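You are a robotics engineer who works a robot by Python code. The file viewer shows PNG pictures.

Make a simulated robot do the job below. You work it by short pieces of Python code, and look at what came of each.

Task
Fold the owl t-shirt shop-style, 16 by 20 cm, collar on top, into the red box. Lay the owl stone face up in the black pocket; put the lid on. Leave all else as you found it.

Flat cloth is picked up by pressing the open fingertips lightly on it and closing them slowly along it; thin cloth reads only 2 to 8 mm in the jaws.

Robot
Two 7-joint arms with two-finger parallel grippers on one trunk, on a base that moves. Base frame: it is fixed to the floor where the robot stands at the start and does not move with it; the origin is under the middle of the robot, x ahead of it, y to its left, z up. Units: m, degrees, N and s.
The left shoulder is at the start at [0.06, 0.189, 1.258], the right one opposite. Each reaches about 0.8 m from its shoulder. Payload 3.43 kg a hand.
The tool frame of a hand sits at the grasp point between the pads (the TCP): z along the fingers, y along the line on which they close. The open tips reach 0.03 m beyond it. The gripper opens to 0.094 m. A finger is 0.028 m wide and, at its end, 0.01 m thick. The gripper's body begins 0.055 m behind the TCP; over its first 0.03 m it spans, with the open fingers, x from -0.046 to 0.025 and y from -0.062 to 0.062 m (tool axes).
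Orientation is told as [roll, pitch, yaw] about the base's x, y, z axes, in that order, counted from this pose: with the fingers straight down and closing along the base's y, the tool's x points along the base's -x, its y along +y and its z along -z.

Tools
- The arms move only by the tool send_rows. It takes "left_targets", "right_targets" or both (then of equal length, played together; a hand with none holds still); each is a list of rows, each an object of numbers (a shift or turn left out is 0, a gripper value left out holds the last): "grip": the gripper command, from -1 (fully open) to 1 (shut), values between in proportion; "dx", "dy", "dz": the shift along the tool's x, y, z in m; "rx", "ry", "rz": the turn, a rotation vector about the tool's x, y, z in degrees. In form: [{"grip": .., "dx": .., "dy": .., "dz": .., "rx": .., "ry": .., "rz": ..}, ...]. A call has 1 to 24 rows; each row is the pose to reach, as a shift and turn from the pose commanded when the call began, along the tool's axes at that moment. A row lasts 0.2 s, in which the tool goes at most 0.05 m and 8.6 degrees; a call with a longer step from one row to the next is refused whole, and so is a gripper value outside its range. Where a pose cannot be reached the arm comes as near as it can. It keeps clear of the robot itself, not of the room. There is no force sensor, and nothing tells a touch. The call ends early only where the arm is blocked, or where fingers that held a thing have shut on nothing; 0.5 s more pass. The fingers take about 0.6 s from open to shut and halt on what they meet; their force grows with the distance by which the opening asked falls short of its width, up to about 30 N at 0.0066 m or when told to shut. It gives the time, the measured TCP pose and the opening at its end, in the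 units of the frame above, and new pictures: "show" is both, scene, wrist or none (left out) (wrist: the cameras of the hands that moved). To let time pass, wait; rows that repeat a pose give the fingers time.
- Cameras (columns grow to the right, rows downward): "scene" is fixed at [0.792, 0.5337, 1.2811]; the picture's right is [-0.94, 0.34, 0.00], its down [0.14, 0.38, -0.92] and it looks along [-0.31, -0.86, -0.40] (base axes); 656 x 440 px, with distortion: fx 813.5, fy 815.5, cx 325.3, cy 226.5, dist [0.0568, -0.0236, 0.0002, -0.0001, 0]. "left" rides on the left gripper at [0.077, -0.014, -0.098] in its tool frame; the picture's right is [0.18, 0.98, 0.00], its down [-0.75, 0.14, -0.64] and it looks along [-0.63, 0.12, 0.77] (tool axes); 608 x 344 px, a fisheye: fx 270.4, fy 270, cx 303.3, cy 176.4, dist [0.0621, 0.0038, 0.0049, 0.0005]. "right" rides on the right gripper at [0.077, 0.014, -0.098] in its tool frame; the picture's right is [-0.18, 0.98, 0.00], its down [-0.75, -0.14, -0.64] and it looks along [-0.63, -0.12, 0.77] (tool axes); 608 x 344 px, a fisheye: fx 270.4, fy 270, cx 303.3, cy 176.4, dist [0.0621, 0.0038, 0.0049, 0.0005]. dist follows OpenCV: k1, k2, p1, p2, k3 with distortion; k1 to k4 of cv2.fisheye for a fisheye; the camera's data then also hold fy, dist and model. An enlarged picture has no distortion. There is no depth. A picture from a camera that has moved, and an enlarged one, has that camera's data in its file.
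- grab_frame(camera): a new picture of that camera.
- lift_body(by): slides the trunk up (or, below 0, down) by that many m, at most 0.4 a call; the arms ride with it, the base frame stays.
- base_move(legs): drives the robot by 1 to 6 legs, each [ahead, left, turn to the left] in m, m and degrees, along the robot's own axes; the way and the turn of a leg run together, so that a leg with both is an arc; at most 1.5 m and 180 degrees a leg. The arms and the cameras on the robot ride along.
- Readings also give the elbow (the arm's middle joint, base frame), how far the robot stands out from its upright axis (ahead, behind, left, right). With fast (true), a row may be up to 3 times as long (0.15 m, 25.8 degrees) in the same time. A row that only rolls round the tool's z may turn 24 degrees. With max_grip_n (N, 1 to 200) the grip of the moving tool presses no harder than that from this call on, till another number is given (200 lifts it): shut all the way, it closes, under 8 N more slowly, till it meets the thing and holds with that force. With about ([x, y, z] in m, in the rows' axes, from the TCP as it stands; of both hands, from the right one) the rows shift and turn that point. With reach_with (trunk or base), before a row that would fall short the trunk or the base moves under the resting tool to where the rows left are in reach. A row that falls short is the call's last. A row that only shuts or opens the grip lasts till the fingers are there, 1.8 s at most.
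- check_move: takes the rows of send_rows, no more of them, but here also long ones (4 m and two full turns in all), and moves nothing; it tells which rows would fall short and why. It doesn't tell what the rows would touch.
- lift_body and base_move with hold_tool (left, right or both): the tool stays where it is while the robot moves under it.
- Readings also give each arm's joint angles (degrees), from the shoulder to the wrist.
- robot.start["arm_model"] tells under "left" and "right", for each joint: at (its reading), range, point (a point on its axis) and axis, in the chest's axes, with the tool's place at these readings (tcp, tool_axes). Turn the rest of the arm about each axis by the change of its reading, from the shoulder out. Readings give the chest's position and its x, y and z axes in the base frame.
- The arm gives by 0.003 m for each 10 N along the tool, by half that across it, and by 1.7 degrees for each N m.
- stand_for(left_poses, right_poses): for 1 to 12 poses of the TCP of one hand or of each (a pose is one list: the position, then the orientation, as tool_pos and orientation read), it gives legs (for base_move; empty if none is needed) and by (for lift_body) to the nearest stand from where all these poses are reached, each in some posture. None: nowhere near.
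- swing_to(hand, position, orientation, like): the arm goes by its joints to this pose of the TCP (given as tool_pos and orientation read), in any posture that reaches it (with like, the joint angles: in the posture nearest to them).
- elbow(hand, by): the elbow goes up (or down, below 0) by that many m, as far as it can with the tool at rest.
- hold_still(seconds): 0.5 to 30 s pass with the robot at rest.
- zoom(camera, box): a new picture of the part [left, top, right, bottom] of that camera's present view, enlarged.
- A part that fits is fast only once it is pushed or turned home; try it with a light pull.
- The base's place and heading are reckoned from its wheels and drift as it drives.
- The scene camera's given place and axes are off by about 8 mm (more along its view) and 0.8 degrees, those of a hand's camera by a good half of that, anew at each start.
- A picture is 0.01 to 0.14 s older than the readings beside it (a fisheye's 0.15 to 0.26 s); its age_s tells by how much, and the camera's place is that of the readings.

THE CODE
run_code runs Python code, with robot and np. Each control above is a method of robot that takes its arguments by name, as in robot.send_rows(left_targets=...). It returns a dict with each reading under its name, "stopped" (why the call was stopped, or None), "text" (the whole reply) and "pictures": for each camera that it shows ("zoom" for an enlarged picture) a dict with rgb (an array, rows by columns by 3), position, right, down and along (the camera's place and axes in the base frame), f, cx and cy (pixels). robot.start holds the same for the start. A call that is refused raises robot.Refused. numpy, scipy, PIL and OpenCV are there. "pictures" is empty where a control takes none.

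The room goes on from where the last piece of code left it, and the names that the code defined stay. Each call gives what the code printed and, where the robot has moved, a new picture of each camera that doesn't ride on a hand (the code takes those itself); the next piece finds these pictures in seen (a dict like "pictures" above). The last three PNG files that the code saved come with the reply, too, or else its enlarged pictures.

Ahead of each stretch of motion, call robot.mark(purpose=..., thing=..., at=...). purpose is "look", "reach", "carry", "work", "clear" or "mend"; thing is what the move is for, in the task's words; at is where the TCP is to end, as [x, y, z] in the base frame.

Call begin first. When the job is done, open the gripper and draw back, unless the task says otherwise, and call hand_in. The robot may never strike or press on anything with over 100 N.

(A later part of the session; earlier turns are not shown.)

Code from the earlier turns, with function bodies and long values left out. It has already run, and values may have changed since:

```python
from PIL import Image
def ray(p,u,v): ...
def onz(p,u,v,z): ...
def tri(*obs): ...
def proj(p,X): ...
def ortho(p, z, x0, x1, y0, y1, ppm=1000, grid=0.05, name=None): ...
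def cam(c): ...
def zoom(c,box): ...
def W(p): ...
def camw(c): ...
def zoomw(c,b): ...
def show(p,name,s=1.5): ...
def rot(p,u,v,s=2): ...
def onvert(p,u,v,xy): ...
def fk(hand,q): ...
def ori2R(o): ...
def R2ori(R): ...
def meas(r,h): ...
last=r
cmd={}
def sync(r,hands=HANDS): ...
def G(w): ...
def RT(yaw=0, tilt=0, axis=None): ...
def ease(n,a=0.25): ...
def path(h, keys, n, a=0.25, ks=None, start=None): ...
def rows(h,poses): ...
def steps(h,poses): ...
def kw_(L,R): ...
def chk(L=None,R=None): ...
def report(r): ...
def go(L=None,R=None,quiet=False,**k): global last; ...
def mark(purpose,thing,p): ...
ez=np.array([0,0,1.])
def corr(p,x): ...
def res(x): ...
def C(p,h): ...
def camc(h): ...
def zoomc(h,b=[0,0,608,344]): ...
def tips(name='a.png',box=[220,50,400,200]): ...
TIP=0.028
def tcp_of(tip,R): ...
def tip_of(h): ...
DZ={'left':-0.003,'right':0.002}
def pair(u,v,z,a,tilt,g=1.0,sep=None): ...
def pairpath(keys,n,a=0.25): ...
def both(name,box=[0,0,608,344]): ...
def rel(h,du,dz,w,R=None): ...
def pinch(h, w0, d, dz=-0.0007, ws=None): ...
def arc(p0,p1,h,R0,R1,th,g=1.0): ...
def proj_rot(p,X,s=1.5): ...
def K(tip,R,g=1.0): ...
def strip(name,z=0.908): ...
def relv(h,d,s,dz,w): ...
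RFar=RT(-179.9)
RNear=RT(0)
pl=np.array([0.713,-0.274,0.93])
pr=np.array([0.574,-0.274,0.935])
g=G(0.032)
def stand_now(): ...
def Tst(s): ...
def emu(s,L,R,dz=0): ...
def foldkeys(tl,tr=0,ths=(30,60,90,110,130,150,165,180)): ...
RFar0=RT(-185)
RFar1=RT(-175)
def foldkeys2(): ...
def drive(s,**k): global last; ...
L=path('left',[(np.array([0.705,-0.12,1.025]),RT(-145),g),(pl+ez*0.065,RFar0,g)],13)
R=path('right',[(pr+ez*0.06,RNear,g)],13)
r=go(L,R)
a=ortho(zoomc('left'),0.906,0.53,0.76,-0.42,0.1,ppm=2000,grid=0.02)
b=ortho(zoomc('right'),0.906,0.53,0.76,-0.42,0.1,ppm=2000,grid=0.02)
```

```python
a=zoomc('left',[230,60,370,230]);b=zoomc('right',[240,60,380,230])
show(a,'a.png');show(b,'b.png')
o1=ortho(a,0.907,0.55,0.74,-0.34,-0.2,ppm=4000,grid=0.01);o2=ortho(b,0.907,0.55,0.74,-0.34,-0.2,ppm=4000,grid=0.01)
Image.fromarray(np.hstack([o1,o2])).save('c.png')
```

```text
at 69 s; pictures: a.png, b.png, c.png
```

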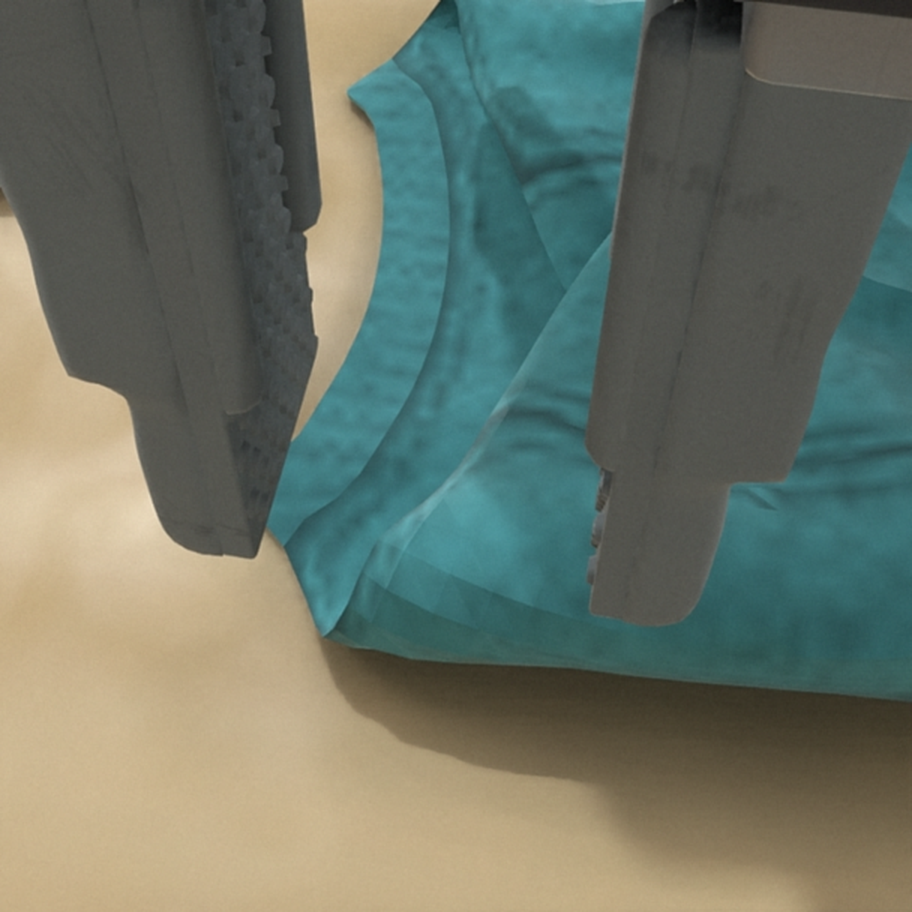

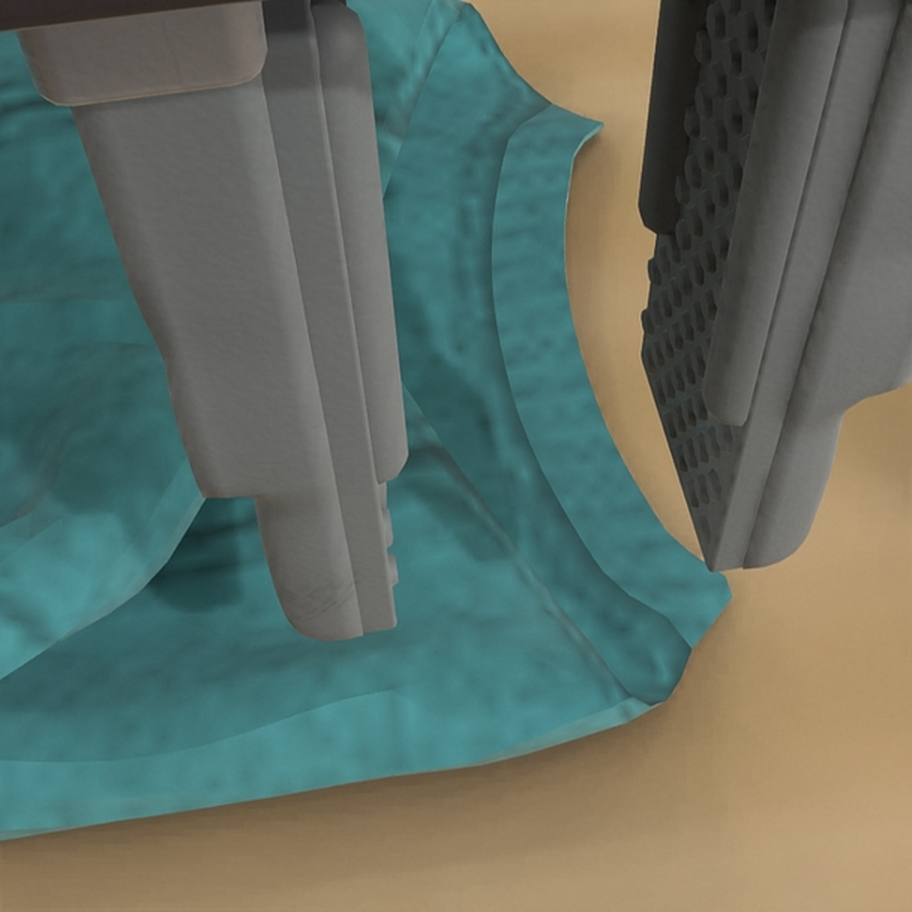

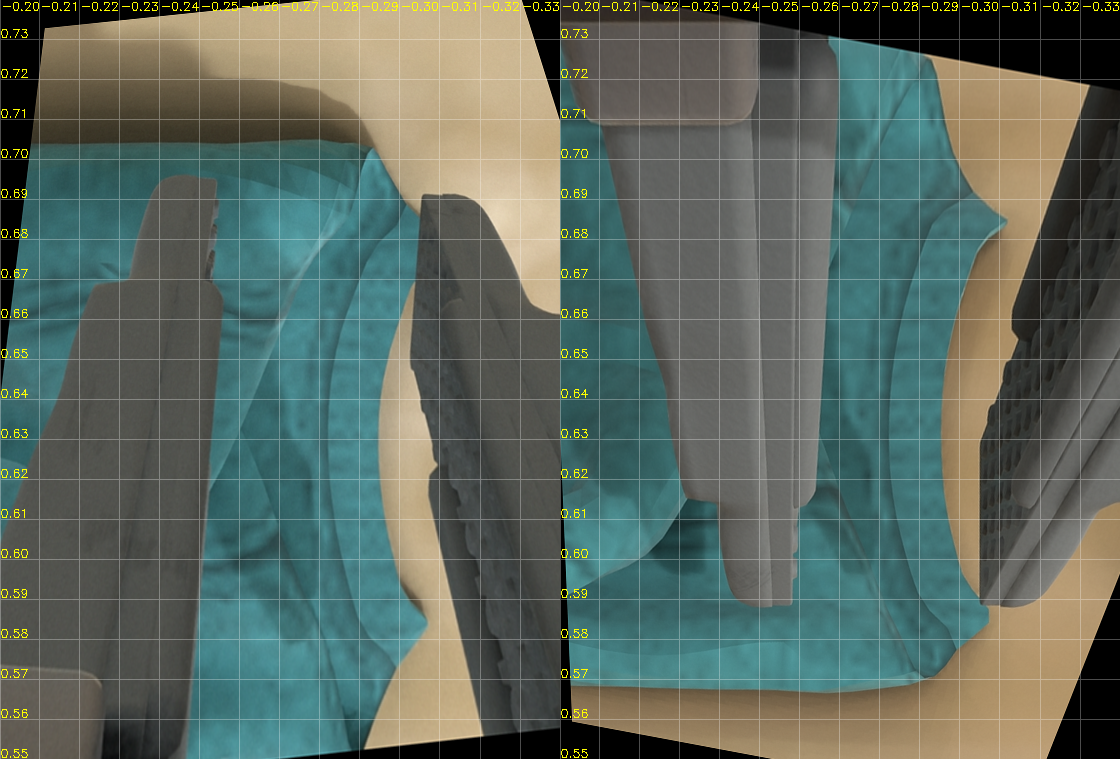

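```python
pl=np.array([0.705,-0.272,0.932]);pr=np.array([0.572,-0.272,0.936])
L=path('left',[(pl+ez*0.025,RFar0,g),(pl,RFar0,g)],7,a=0.4);R=path('right',[(pr+ez*0.025,RNear,g),(pr,RNear,g)],7,a=0.4)
chk(L,R)
mark('reach','owl t-shirt',pl)
r=go(L,R)
_=tips('a.png',[200,30,420,220])
```

```text
steps [(np.float64(0.0127), np.float64(0.0)), (np.float64(0.0119), np.float64(0.0))]
every row is in reach
left pos [ 0.7056 -0.272   0.9312] err mm [ 0.6 -0.  -0.8] ori [ -0.1   0.  175. ] rerr 0.1 w 0.0322 q [-35.1, 72.2, 0.4, 64.8, -0.2, 42.6, -135.2]
right pos [ 0.5725 -0.2724  0.9364] err mm [ 0.5 -0.4  0.4] ori [ 0.1  0.1 -0.1] rerr 0.2 w 0.0299 q [-8.4, 43.1, 18.0, 118.2, -0.1, 0.8, -6.1]
t 70.8 stopped None chest [ 0.2622 -0.042   1.2494]
at 71 s; pictures: scene, a.png
```

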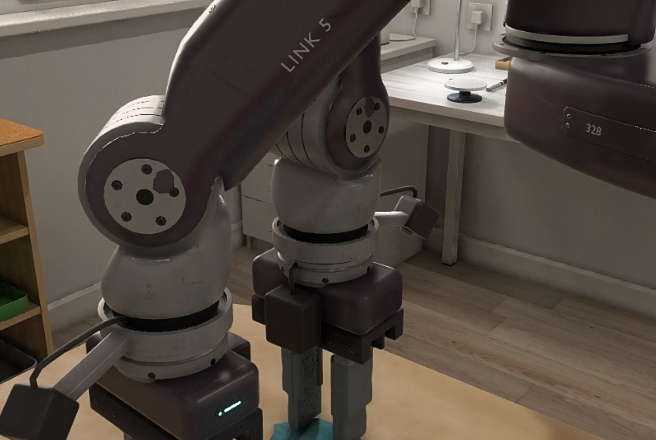

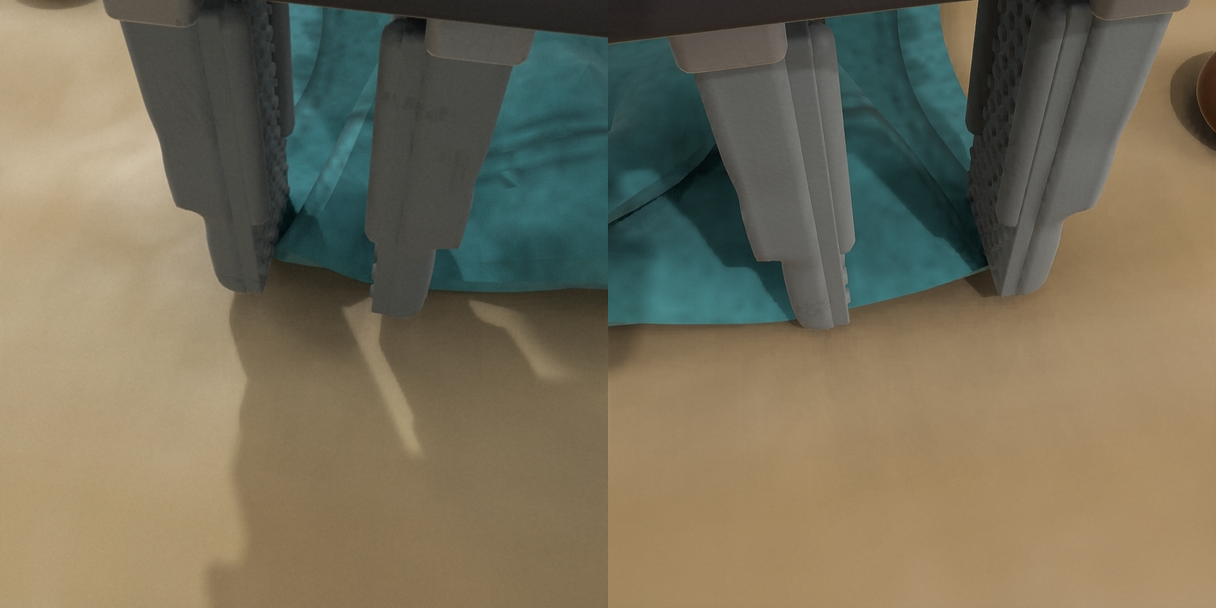

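```python
pl=pl-ez*0.003;pr=pr-ez*0.002
ws=(0.026,0.019,0.012,0.0)
L=[(pl,RFar0,g)]+[(pl,RFar0,G(w)) for w in ws];R=[(pr,RNear,g)]+[(pr,RNear,G(w)) for w in ws]
mark('work','owl t-shirt',pl)
r=go(L,R)
_=tips('a.png',[200,30,420,220])
```

```text
left pos [ 0.7055 -0.2722  0.93  ] err mm [ 0.5 -0.2  1. ] ori [ -0.2   0.  175. ] rerr 0.2 w 0.0047 q [-35.1, 72.6, 0.3, 64.3, -0.3, 42.8, -135.1]
right pos [ 0.5733 -0.272   0.9355] err mm [ 1.3 -0.   1.5] ori [ 0.1  0.2 -0.2] rerr 0.3 w 0.0039 q [-8.4, 43.0, 18.5, 117.5, 2.3, 1.1, -8.3]
t 77.8 stopped None chest [ 0.2619 -0.0414  1.2496]
at 78 s; pictures: scene, a.png
```

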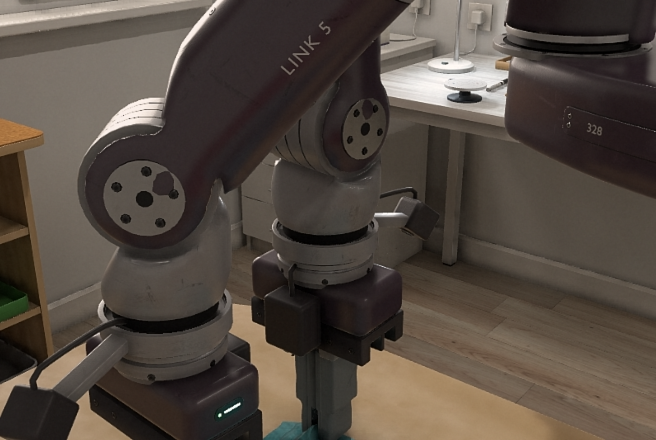

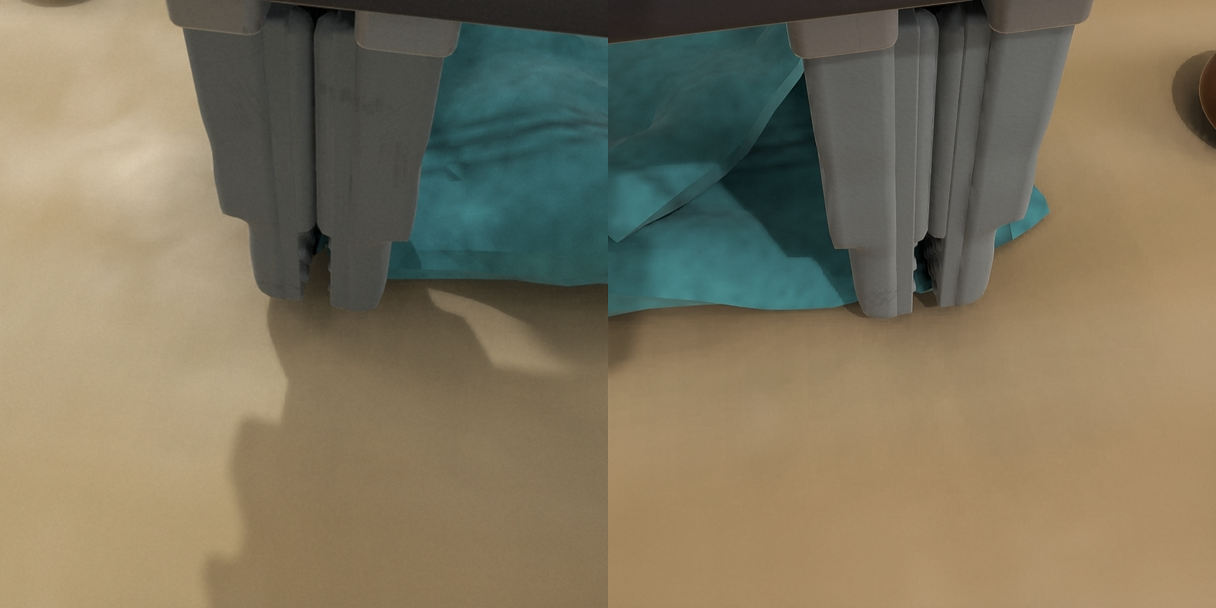

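```python
print(cmd['left']['p'],cmd['right']['p'],last['time_s'])
aL=(tip_of('left'),np.array([0.707,0.022,0.918]),0.135,RFar0,RFar1)
aR=(tip_of('right'),np.array([0.573,0.022,0.923]),0.135,RNear,RNear)
ths=85*ease(10)
L=[arc(*aL,t) for t in ths];R=[arc(*aR,t) for t in ths]
chk(L+[arc(*aL,t) for t in np.linspace(95,180,10)],R+[arc(*aR,t) for t in np.linspace(95,180,10)])
mark('work','owl t-shirt',arc(*aL,180)[0])
r=go(L,R)
both('a.png');show(camc('left'),'b.png',2);show(camc('right'),'c.png',2)
```

```text
[ 0.705 -0.272  0.929] [ 0.572 -0.272  0.934] 77.8
steps [(np.float64(0.0267), np.float64(0.58)), (np.float64(0.0267), np.float64(0.0))]
every row is in reach
left pos [ 0.7065 -0.1386  1.0712] err mm [ 0.6 -0.8 -0. ] ori [ -0.2   0.  179.8] rerr 0.2 w 0.0044 q [-23.5, 38.0, 5.9, 97.0, -0.3, 39.1, -141.8]
right pos [ 0.5739 -0.1372  1.0764] err mm [1.5 0.6 0.2] ori [ 0.1  0.1 -0.2] rerr 0.2 w 0.0039 q [-33.2, 22.6, 9.0, 123.8, 0.2, 24.6, 18.5]
t 81.2 stopped None chest [ 0.2621 -0.0409  1.2496]
at 83 s; pictures: scene, a.png, b.png, c.png
```

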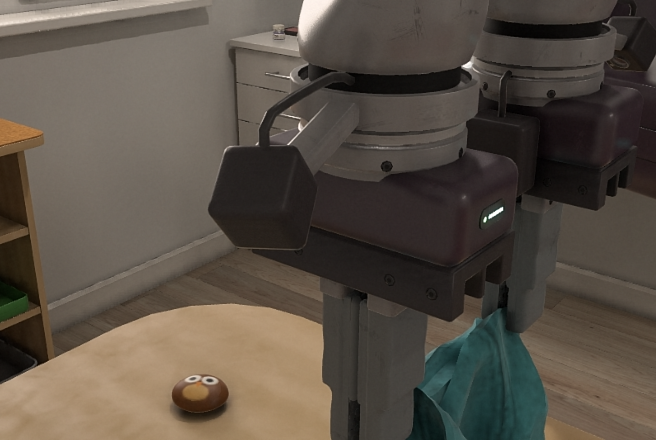

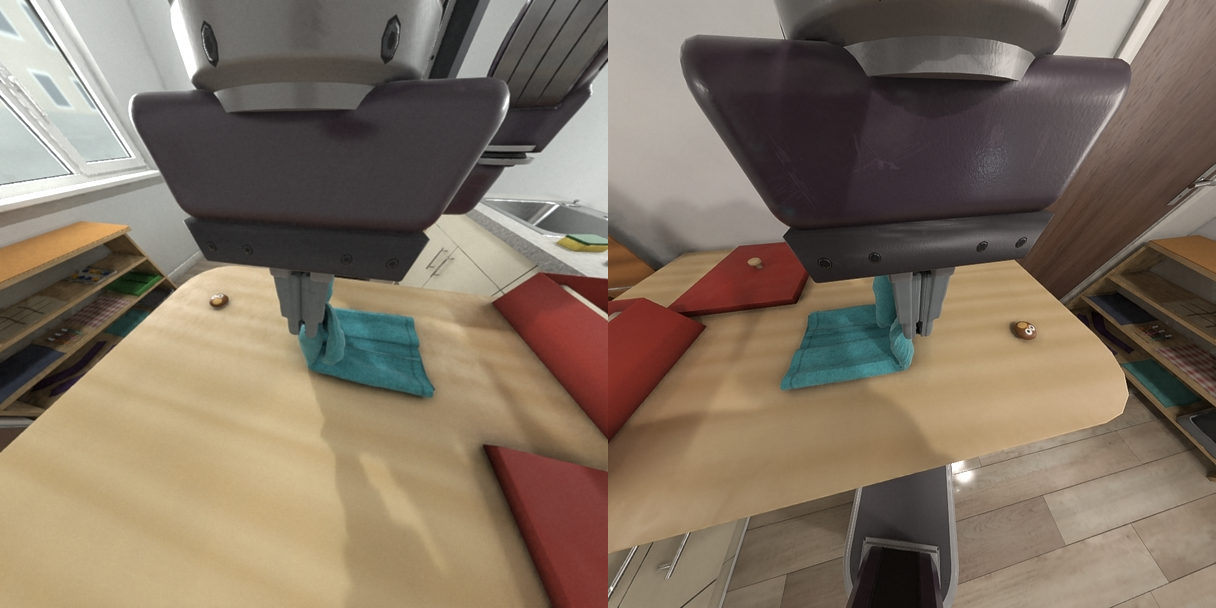

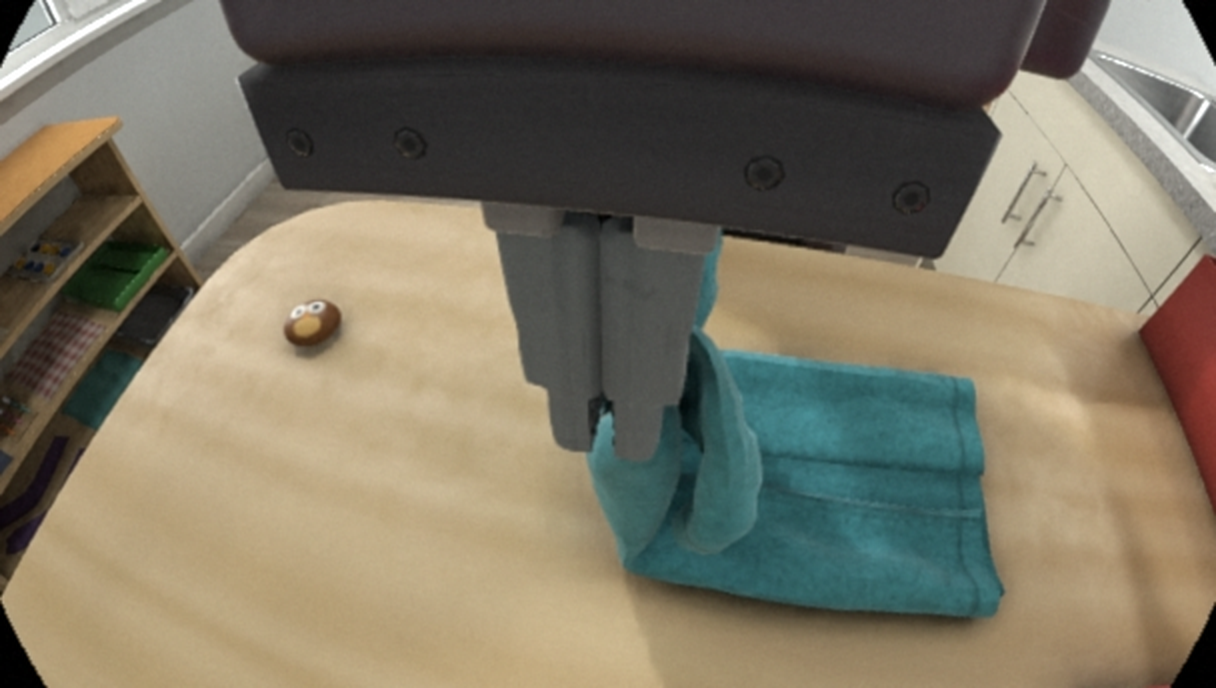

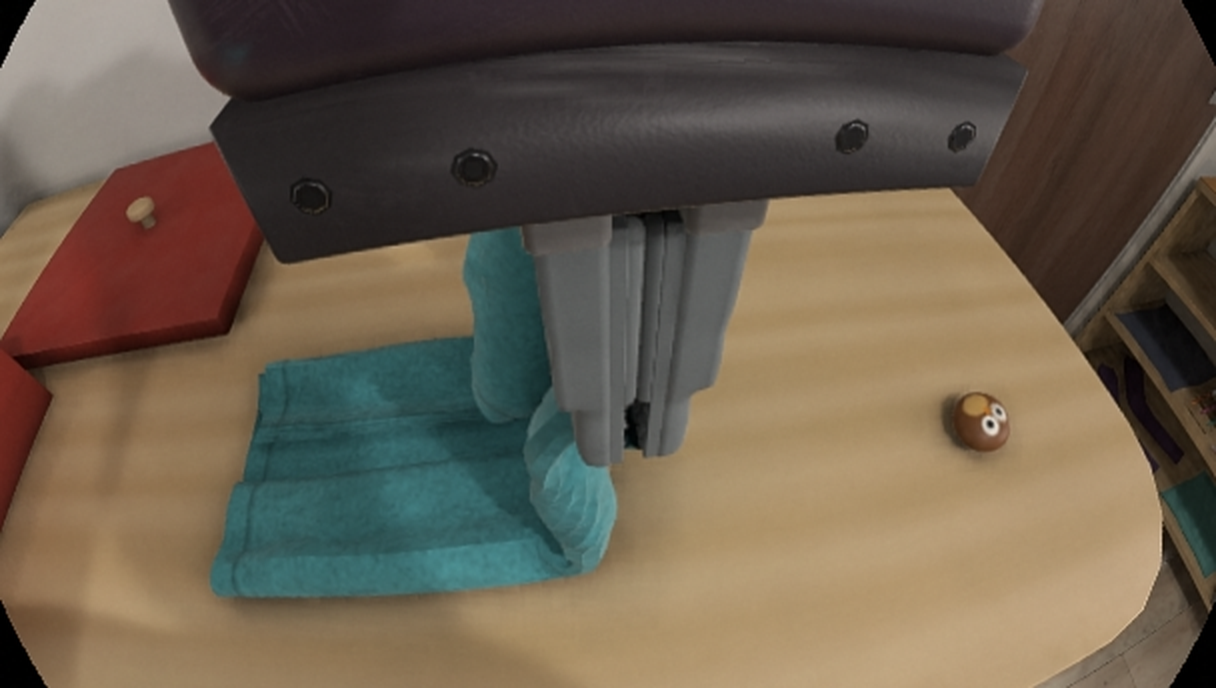

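```python
a=zoomc('left',[170,30,340,230]);b=zoomc('right',[270,30,420,240])
show(a,'a.png');show(b,'b.png')
o1=ortho(zoomc('left',[80,0,340,230]),0.907,0.53,0.76,-0.17,0.11,ppm=2200,grid=0.02);o2=ortho(zoomc('right',[270,0,530,230]),0.907,0.53,0.76,-0.17,0.11,ppm=2200,grid=0.02)
Image.fromarray(np.hstack([o1,o2])).save('c.png')
```

```text
at 83 s; pictures: a.png, b.png, c.png
```

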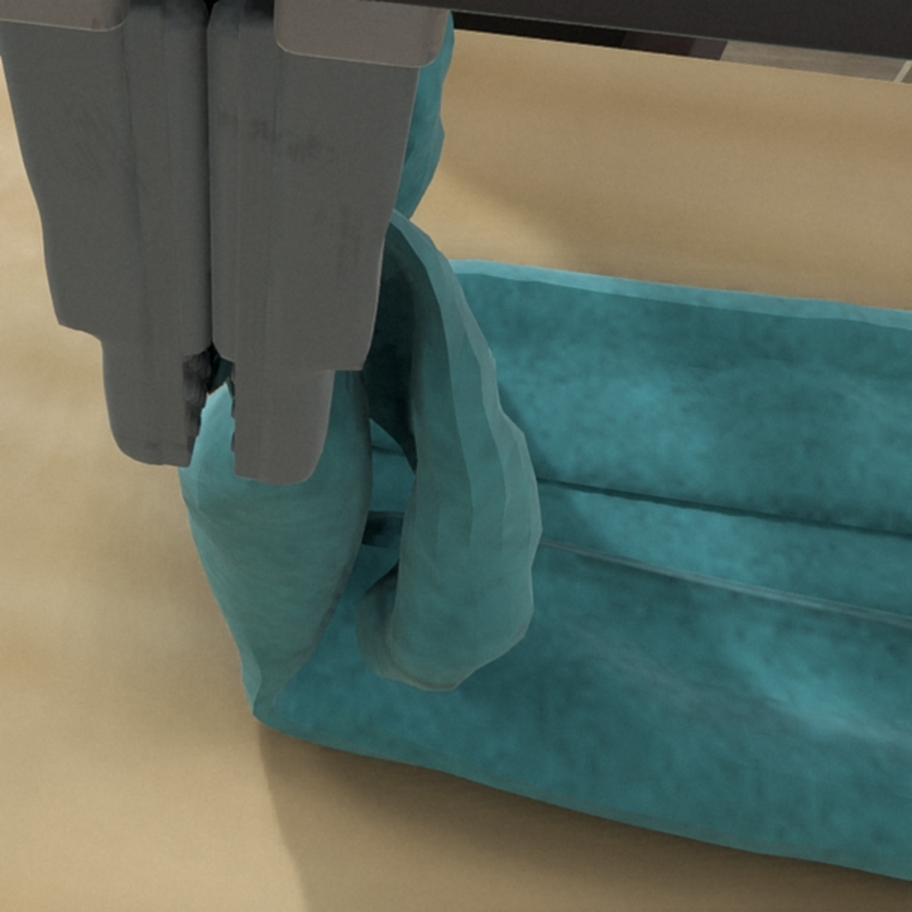

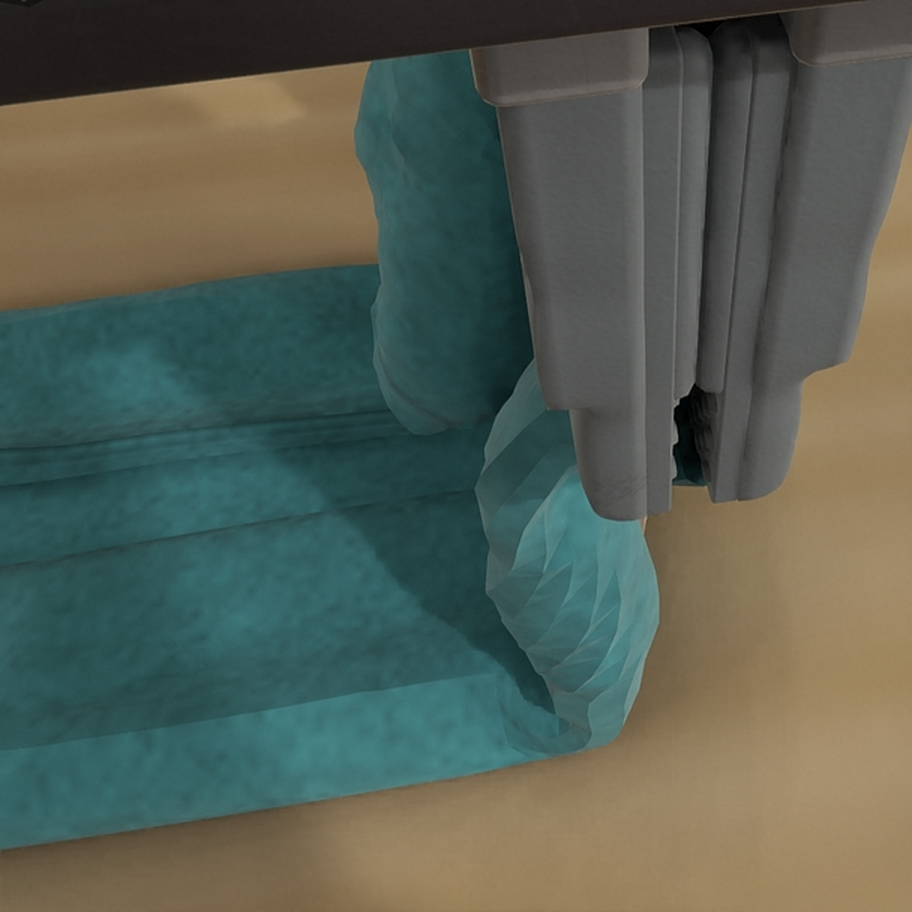

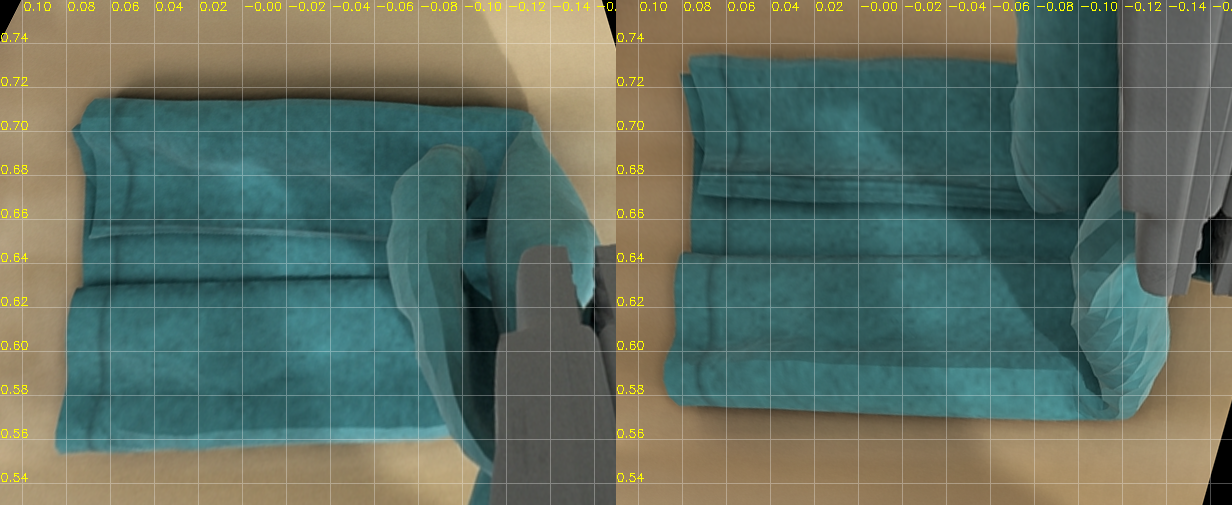

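```python
aL=(aL[0],np.array([0.709,0.020,0.920]),0.135,RFar0,RFar1)
aR=(aR[0],np.array([0.575,0.020,0.925]),0.135,RNear,RNear)
ths=85+(176-85)*ease(13)
L=[arc(*aL,t) for t in ths];R=[arc(*aR,t) for t in ths]
chk(L,R)
r=go(L,R)
both('a.png');_=tips('b.png',[200,30,420,220])
def packet(name,z=0.912):
    o1=ortho(zoomc('left',[150,0,560,230]),z,0.53,0.76,-0.17,0.11,ppm=2200,grid=0.02);o2=ortho(zoomc('right',[50,0,460,230]),z,0.53,0.76,-0.17,0.11,ppm=2200,grid=0.02)
    Image.fromarray(np.hstack([o1,o2])).save(name)
packet('c.png')
```

```text
steps [(np.float64(0.0214), np.float64(0.47)), (np.float64(0.0214), np.float64(0.0))]
every row is in reach
left pos [0.7099 0.0194 0.9573] err mm [ 0.9 -0.3 -0.1] ori [  -0.2   -0.  -175.5] rerr 0.3 w 0.0044 q [-3.1, 41.6, 18.5, 106.0, -1.0, 13.8, -156.8]
right pos [0.5771 0.0191 0.9617] err mm [ 2.1 -0.6 -0.7] ori [ 0.1  0.2 -0.2] rerr 0.3 w 0.0039 q [-54.7, 47.7, 11.4, 100.4, 0.5, 20.6, 39.7]
t 86.4 stopped None chest [ 0.2621 -0.0396  1.2494]
at 86 s; pictures: scene, a.png, b.png, c.png
```

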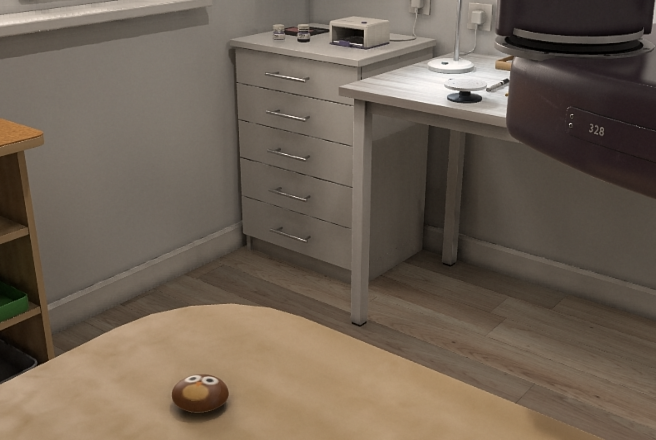

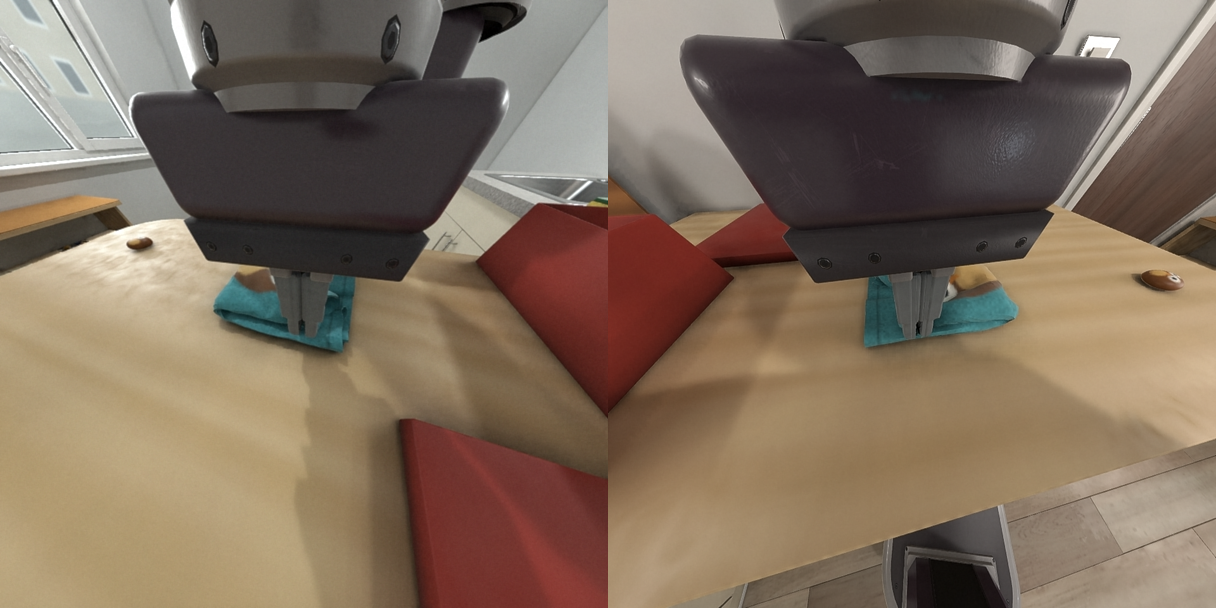

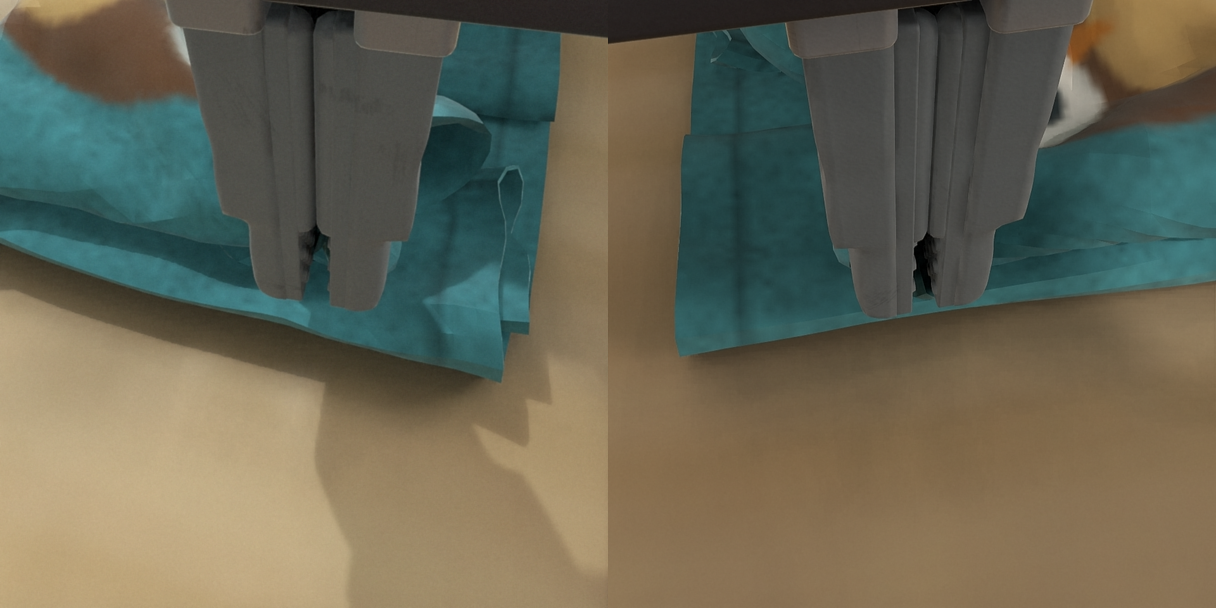

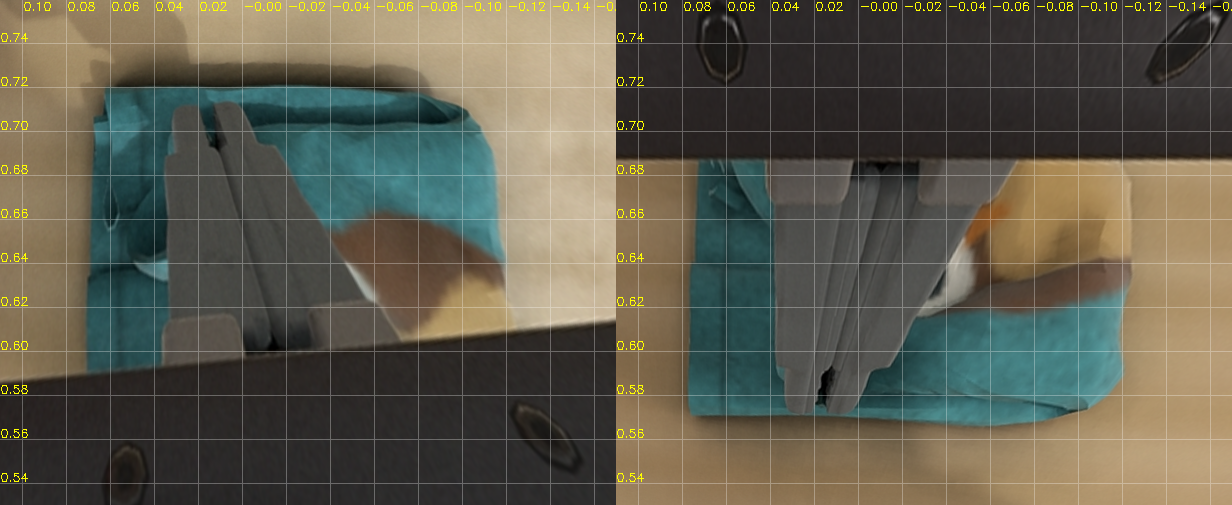

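```python
d=[0,1,0]
seq=[(-0.002,-0.006,0.0),(0.002,-0.007,0.02),(0.009,-0.007,0.03),(0.019,-0.006,0.03),(0.029,-0.005,0.03),(0.036,0.004,0.03),(0.036,0.03,0.03),(0.026,0.06,0.03),(0.0,0.08,0.035),(-0.03,0.085,0.04)]
L=[relv('left',d,*k) for k in seq];R=[relv('right',d,*k) for k in seq]
chk(L,R)
mark('clear','owl t-shirt',L[-1][0])
r=go(L,R)
both('a.png');_=tips('b.png',[180,30,440,230]);packet('c.png')
```

```text
steps [(np.float64(0.0328), np.float64(0.0)), (np.float64(0.0328), np.float64(0.0))]
every row is in reach
left pos [ 0.7088 -0.0103  1.042 ] err mm [-0.2  0.1 -0.4] ori [   0.     0.1 -175.2] rerr 0.1 w 0.0406 q [-7.5, 30.6, 14.0, 109.0, -0.3, 26.2, -152.7]
right pos [ 0.5768 -0.0095  1.047 ] err mm [ 1.8  0.8 -0.4] ori [-0.2  0.2 -0.2] rerr 0.3 w 0.0403 q [-51.5, 33.5, 9.7, 108.3, -0.2, 28.6, 37.2]
t 88.9 stopped None chest [ 0.2621 -0.0391  1.2494]
at 89 s; pictures: scene, a.png, b.png, c.png
```

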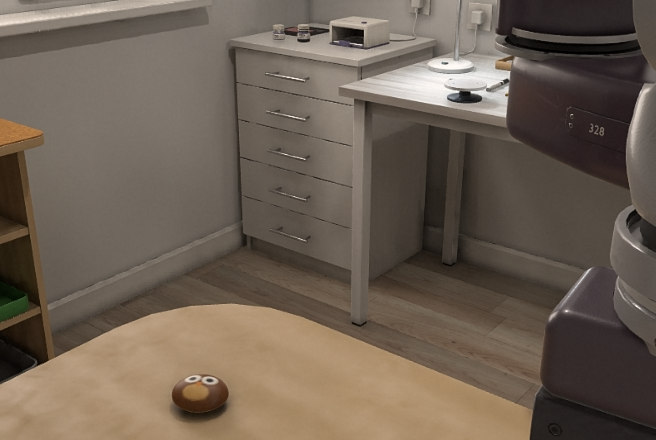

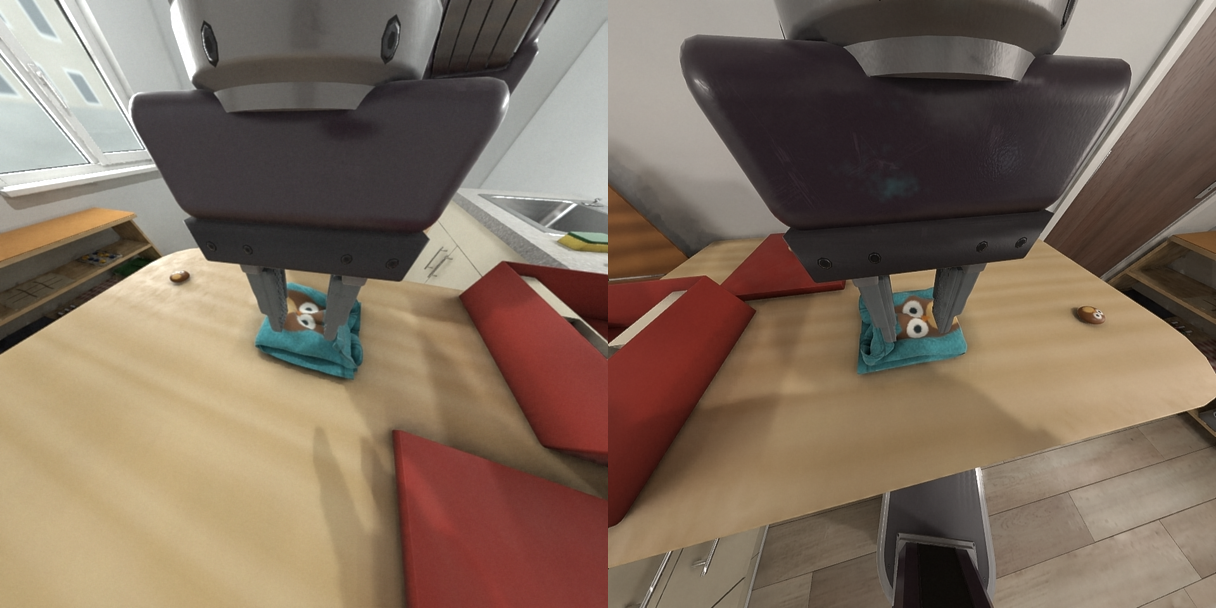

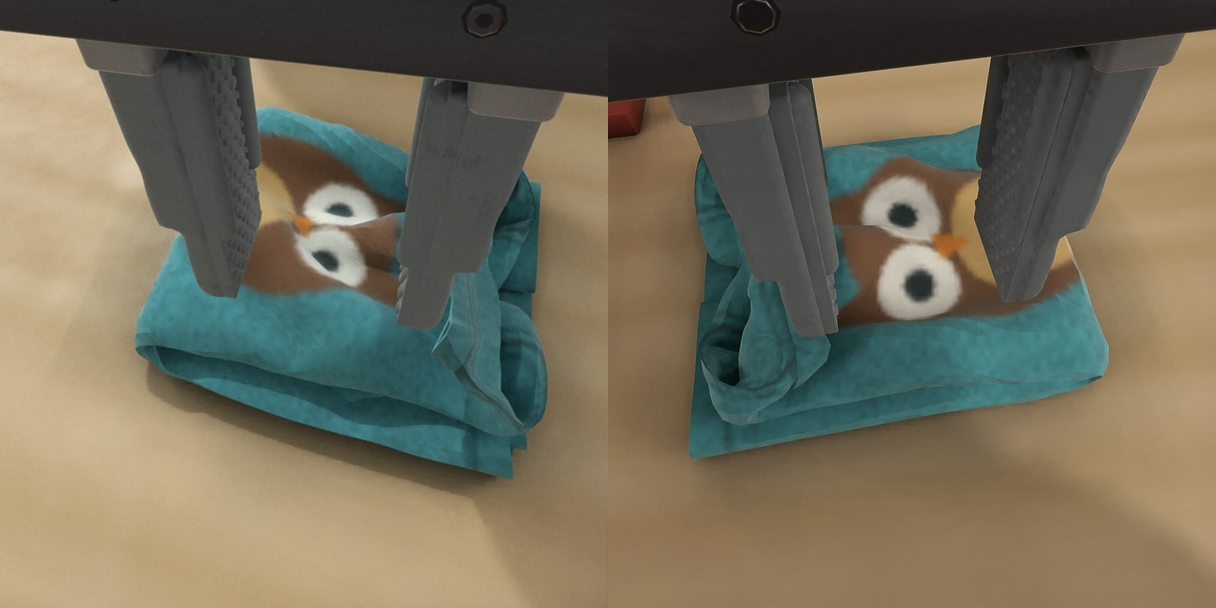

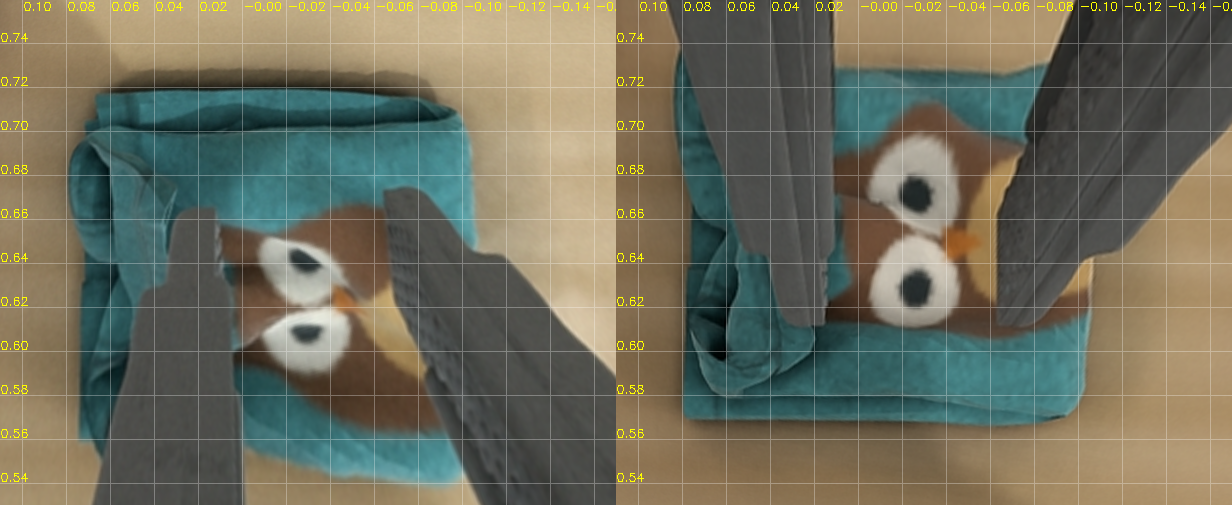

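```python
a=zoomc('left',[170,70,290,200]);b=zoomc('right',[320,70,440,200])
show(a,'a.png');show(b,'b.png')
```

```text
at 89 s; pictures: a.png, b.png
```

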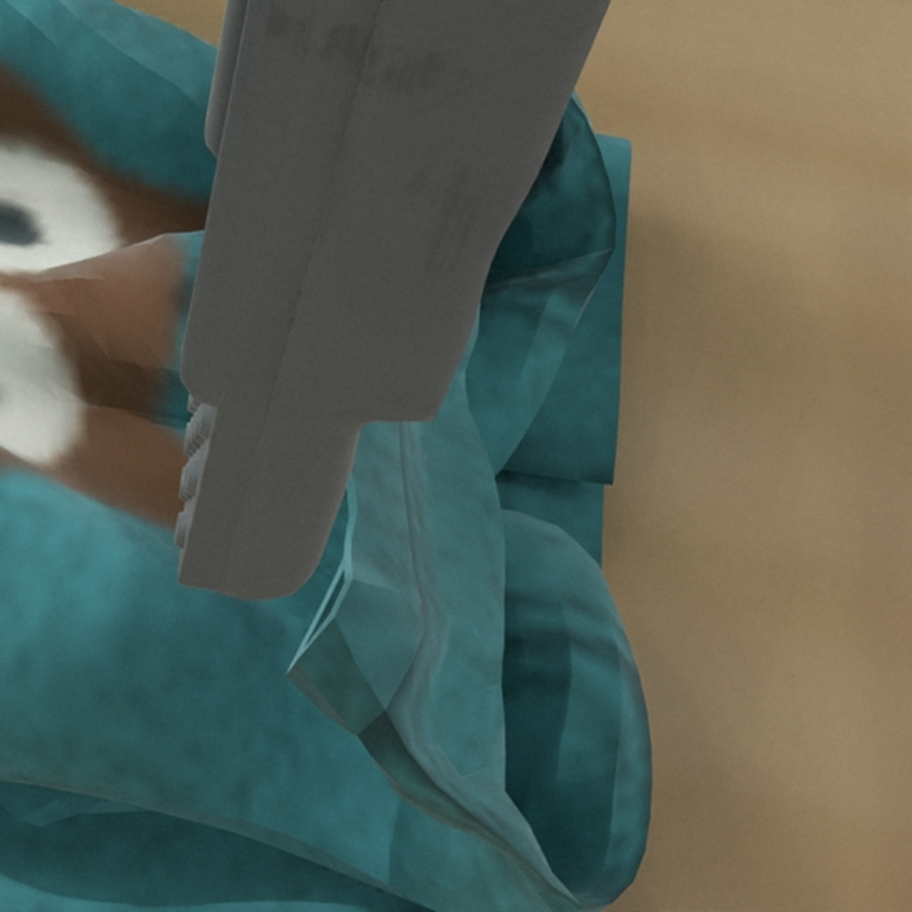

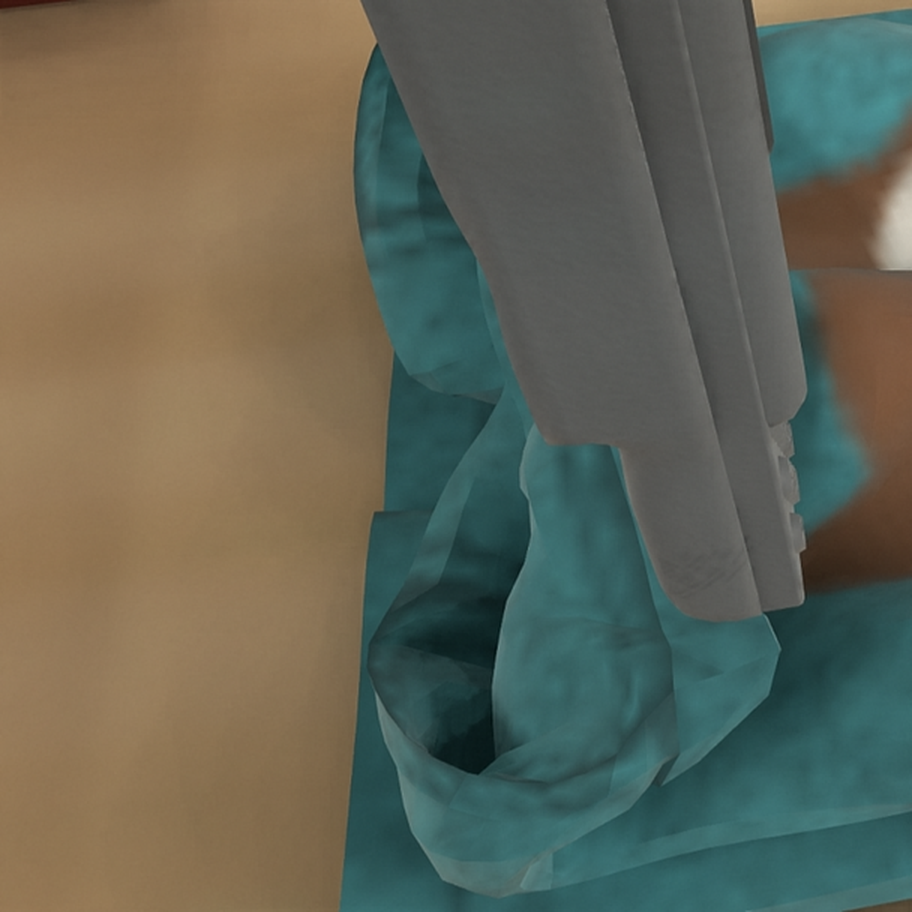

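```python
def hp(u,v,z,a,sep,g=1.0,tilt=0):
    # pair of hands; a=0: right near, left far (closing along v); a=90: side by side (closing along u)
    t=np.array([np.cos(np.radians(a)),np.sin(np.radians(a)),0]);m=np.array([u,v,z]);f=[t[1],-t[0]]
    Rl=RT(-180+a,tilt,f);Rr=RT(a,tilt,f)
    return K(m+t*sep/2+ez*DZ['left'],Rl,g),K(m-t*sep/2+ez*DZ['right'],Rr,g)
def hkeys(ks): 
    P=[hp(*k) for k in ks];return [p[0] for p in P],[p[1] for p in P]
g5=G(0.05)
for sep in (0.12,0.126,0.132):
    emu(stand_now(),*hkeys([(0.641,-0.08,0.98,0,sep,g5),(0.641,-0.08,0.908,0,sep,g5),(0.641,-0.06,0.98,0,sep),(0.635,-0.03,1.06,10,sep),(0.63,-0.01,1.11,40,sep),(0.62,0.0,1.11,70,sep)]))
sep=0.126
ks=[(0.52,0.458,1.23,90,sep),(0.515,0.458,1.17,90,sep),(0.515,0.458,1.11,90,sep),(0.56,0.458,1.04,90,sep),(0.62,0.458,0.98,90,sep),(0.68,0.458,0.92,90,sep),(0.69,0.458,1.05,90,sep)]
for s,dz in [((0.2,0.3,5),0.12),((0.18,0.3,10),0.12),((0.22,0.27,10),0.12),((0.2,0.25,15),0.12),((0.18,0.34,0),0.12)]:
    emu(s,*hkeys(ks),dz)
```

```text
[  0.2619  -0.0394 -14.8   ] 0 every row is in reach
[  0.2619  -0.0394 -14.8   ] 0 every row is in reach
[  0.2619  -0.0394 -14.8   ] 0 every row is in reach
(0.2, 0.3, 5) 0.12 every row is in reach
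(0.18, 0.3, 10) 0.12 every row is in reach
(0.22, 0.27, 10) 0.12 every row is in reach
(0.2, 0.25, 15) 0.12 every row is in reach
(0.18, 0.34, 0) 0.12 every row is in reach
at 89 s; pictures: scene
```

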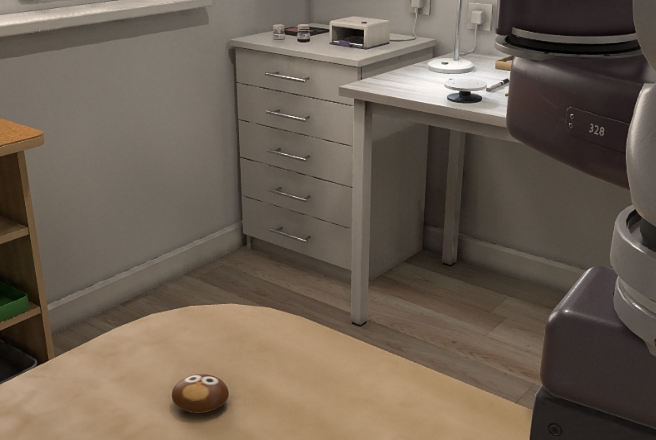

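```python
Lk,Rk=hkeys([(0.641,-0.082,0.965,0,0.122,g5)])
L=path('left',Lk,6);R=path('right',Rk,6)
mark('reach','owl t-shirt',Lk[0][0])
r=go(L,R)
a=zoomc('left',[130,40,380,230]);b=zoomc('right',[230,40,480,230])
show(a,'a.png');show(b,'b.png');packet('c.png')
```

```text
left pos [ 0.7025 -0.0831  0.9893] err mm [ 0.5 -1.1 -0.7] ori [  -0.1   -0.1 -179.8] rerr 0.2 w 0.0494 q [-17.5, 41.0, 15.2, 100.2, -0.2, 23.7, -147.4]
right pos [ 0.5816 -0.0818  0.9951] err mm [1.6 0.2 0.1] ori [-0.1  0.3 -0.2] rerr 0.4 w 0.0494 q [-41.5, 35.7, 15.7, 112.4, 0.0, 16.5, 27.0]
t 91.1 stopped None chest [ 0.2623 -0.0404  1.2496]
at 91 s; pictures: scene, a.png, b.png, c.png
```

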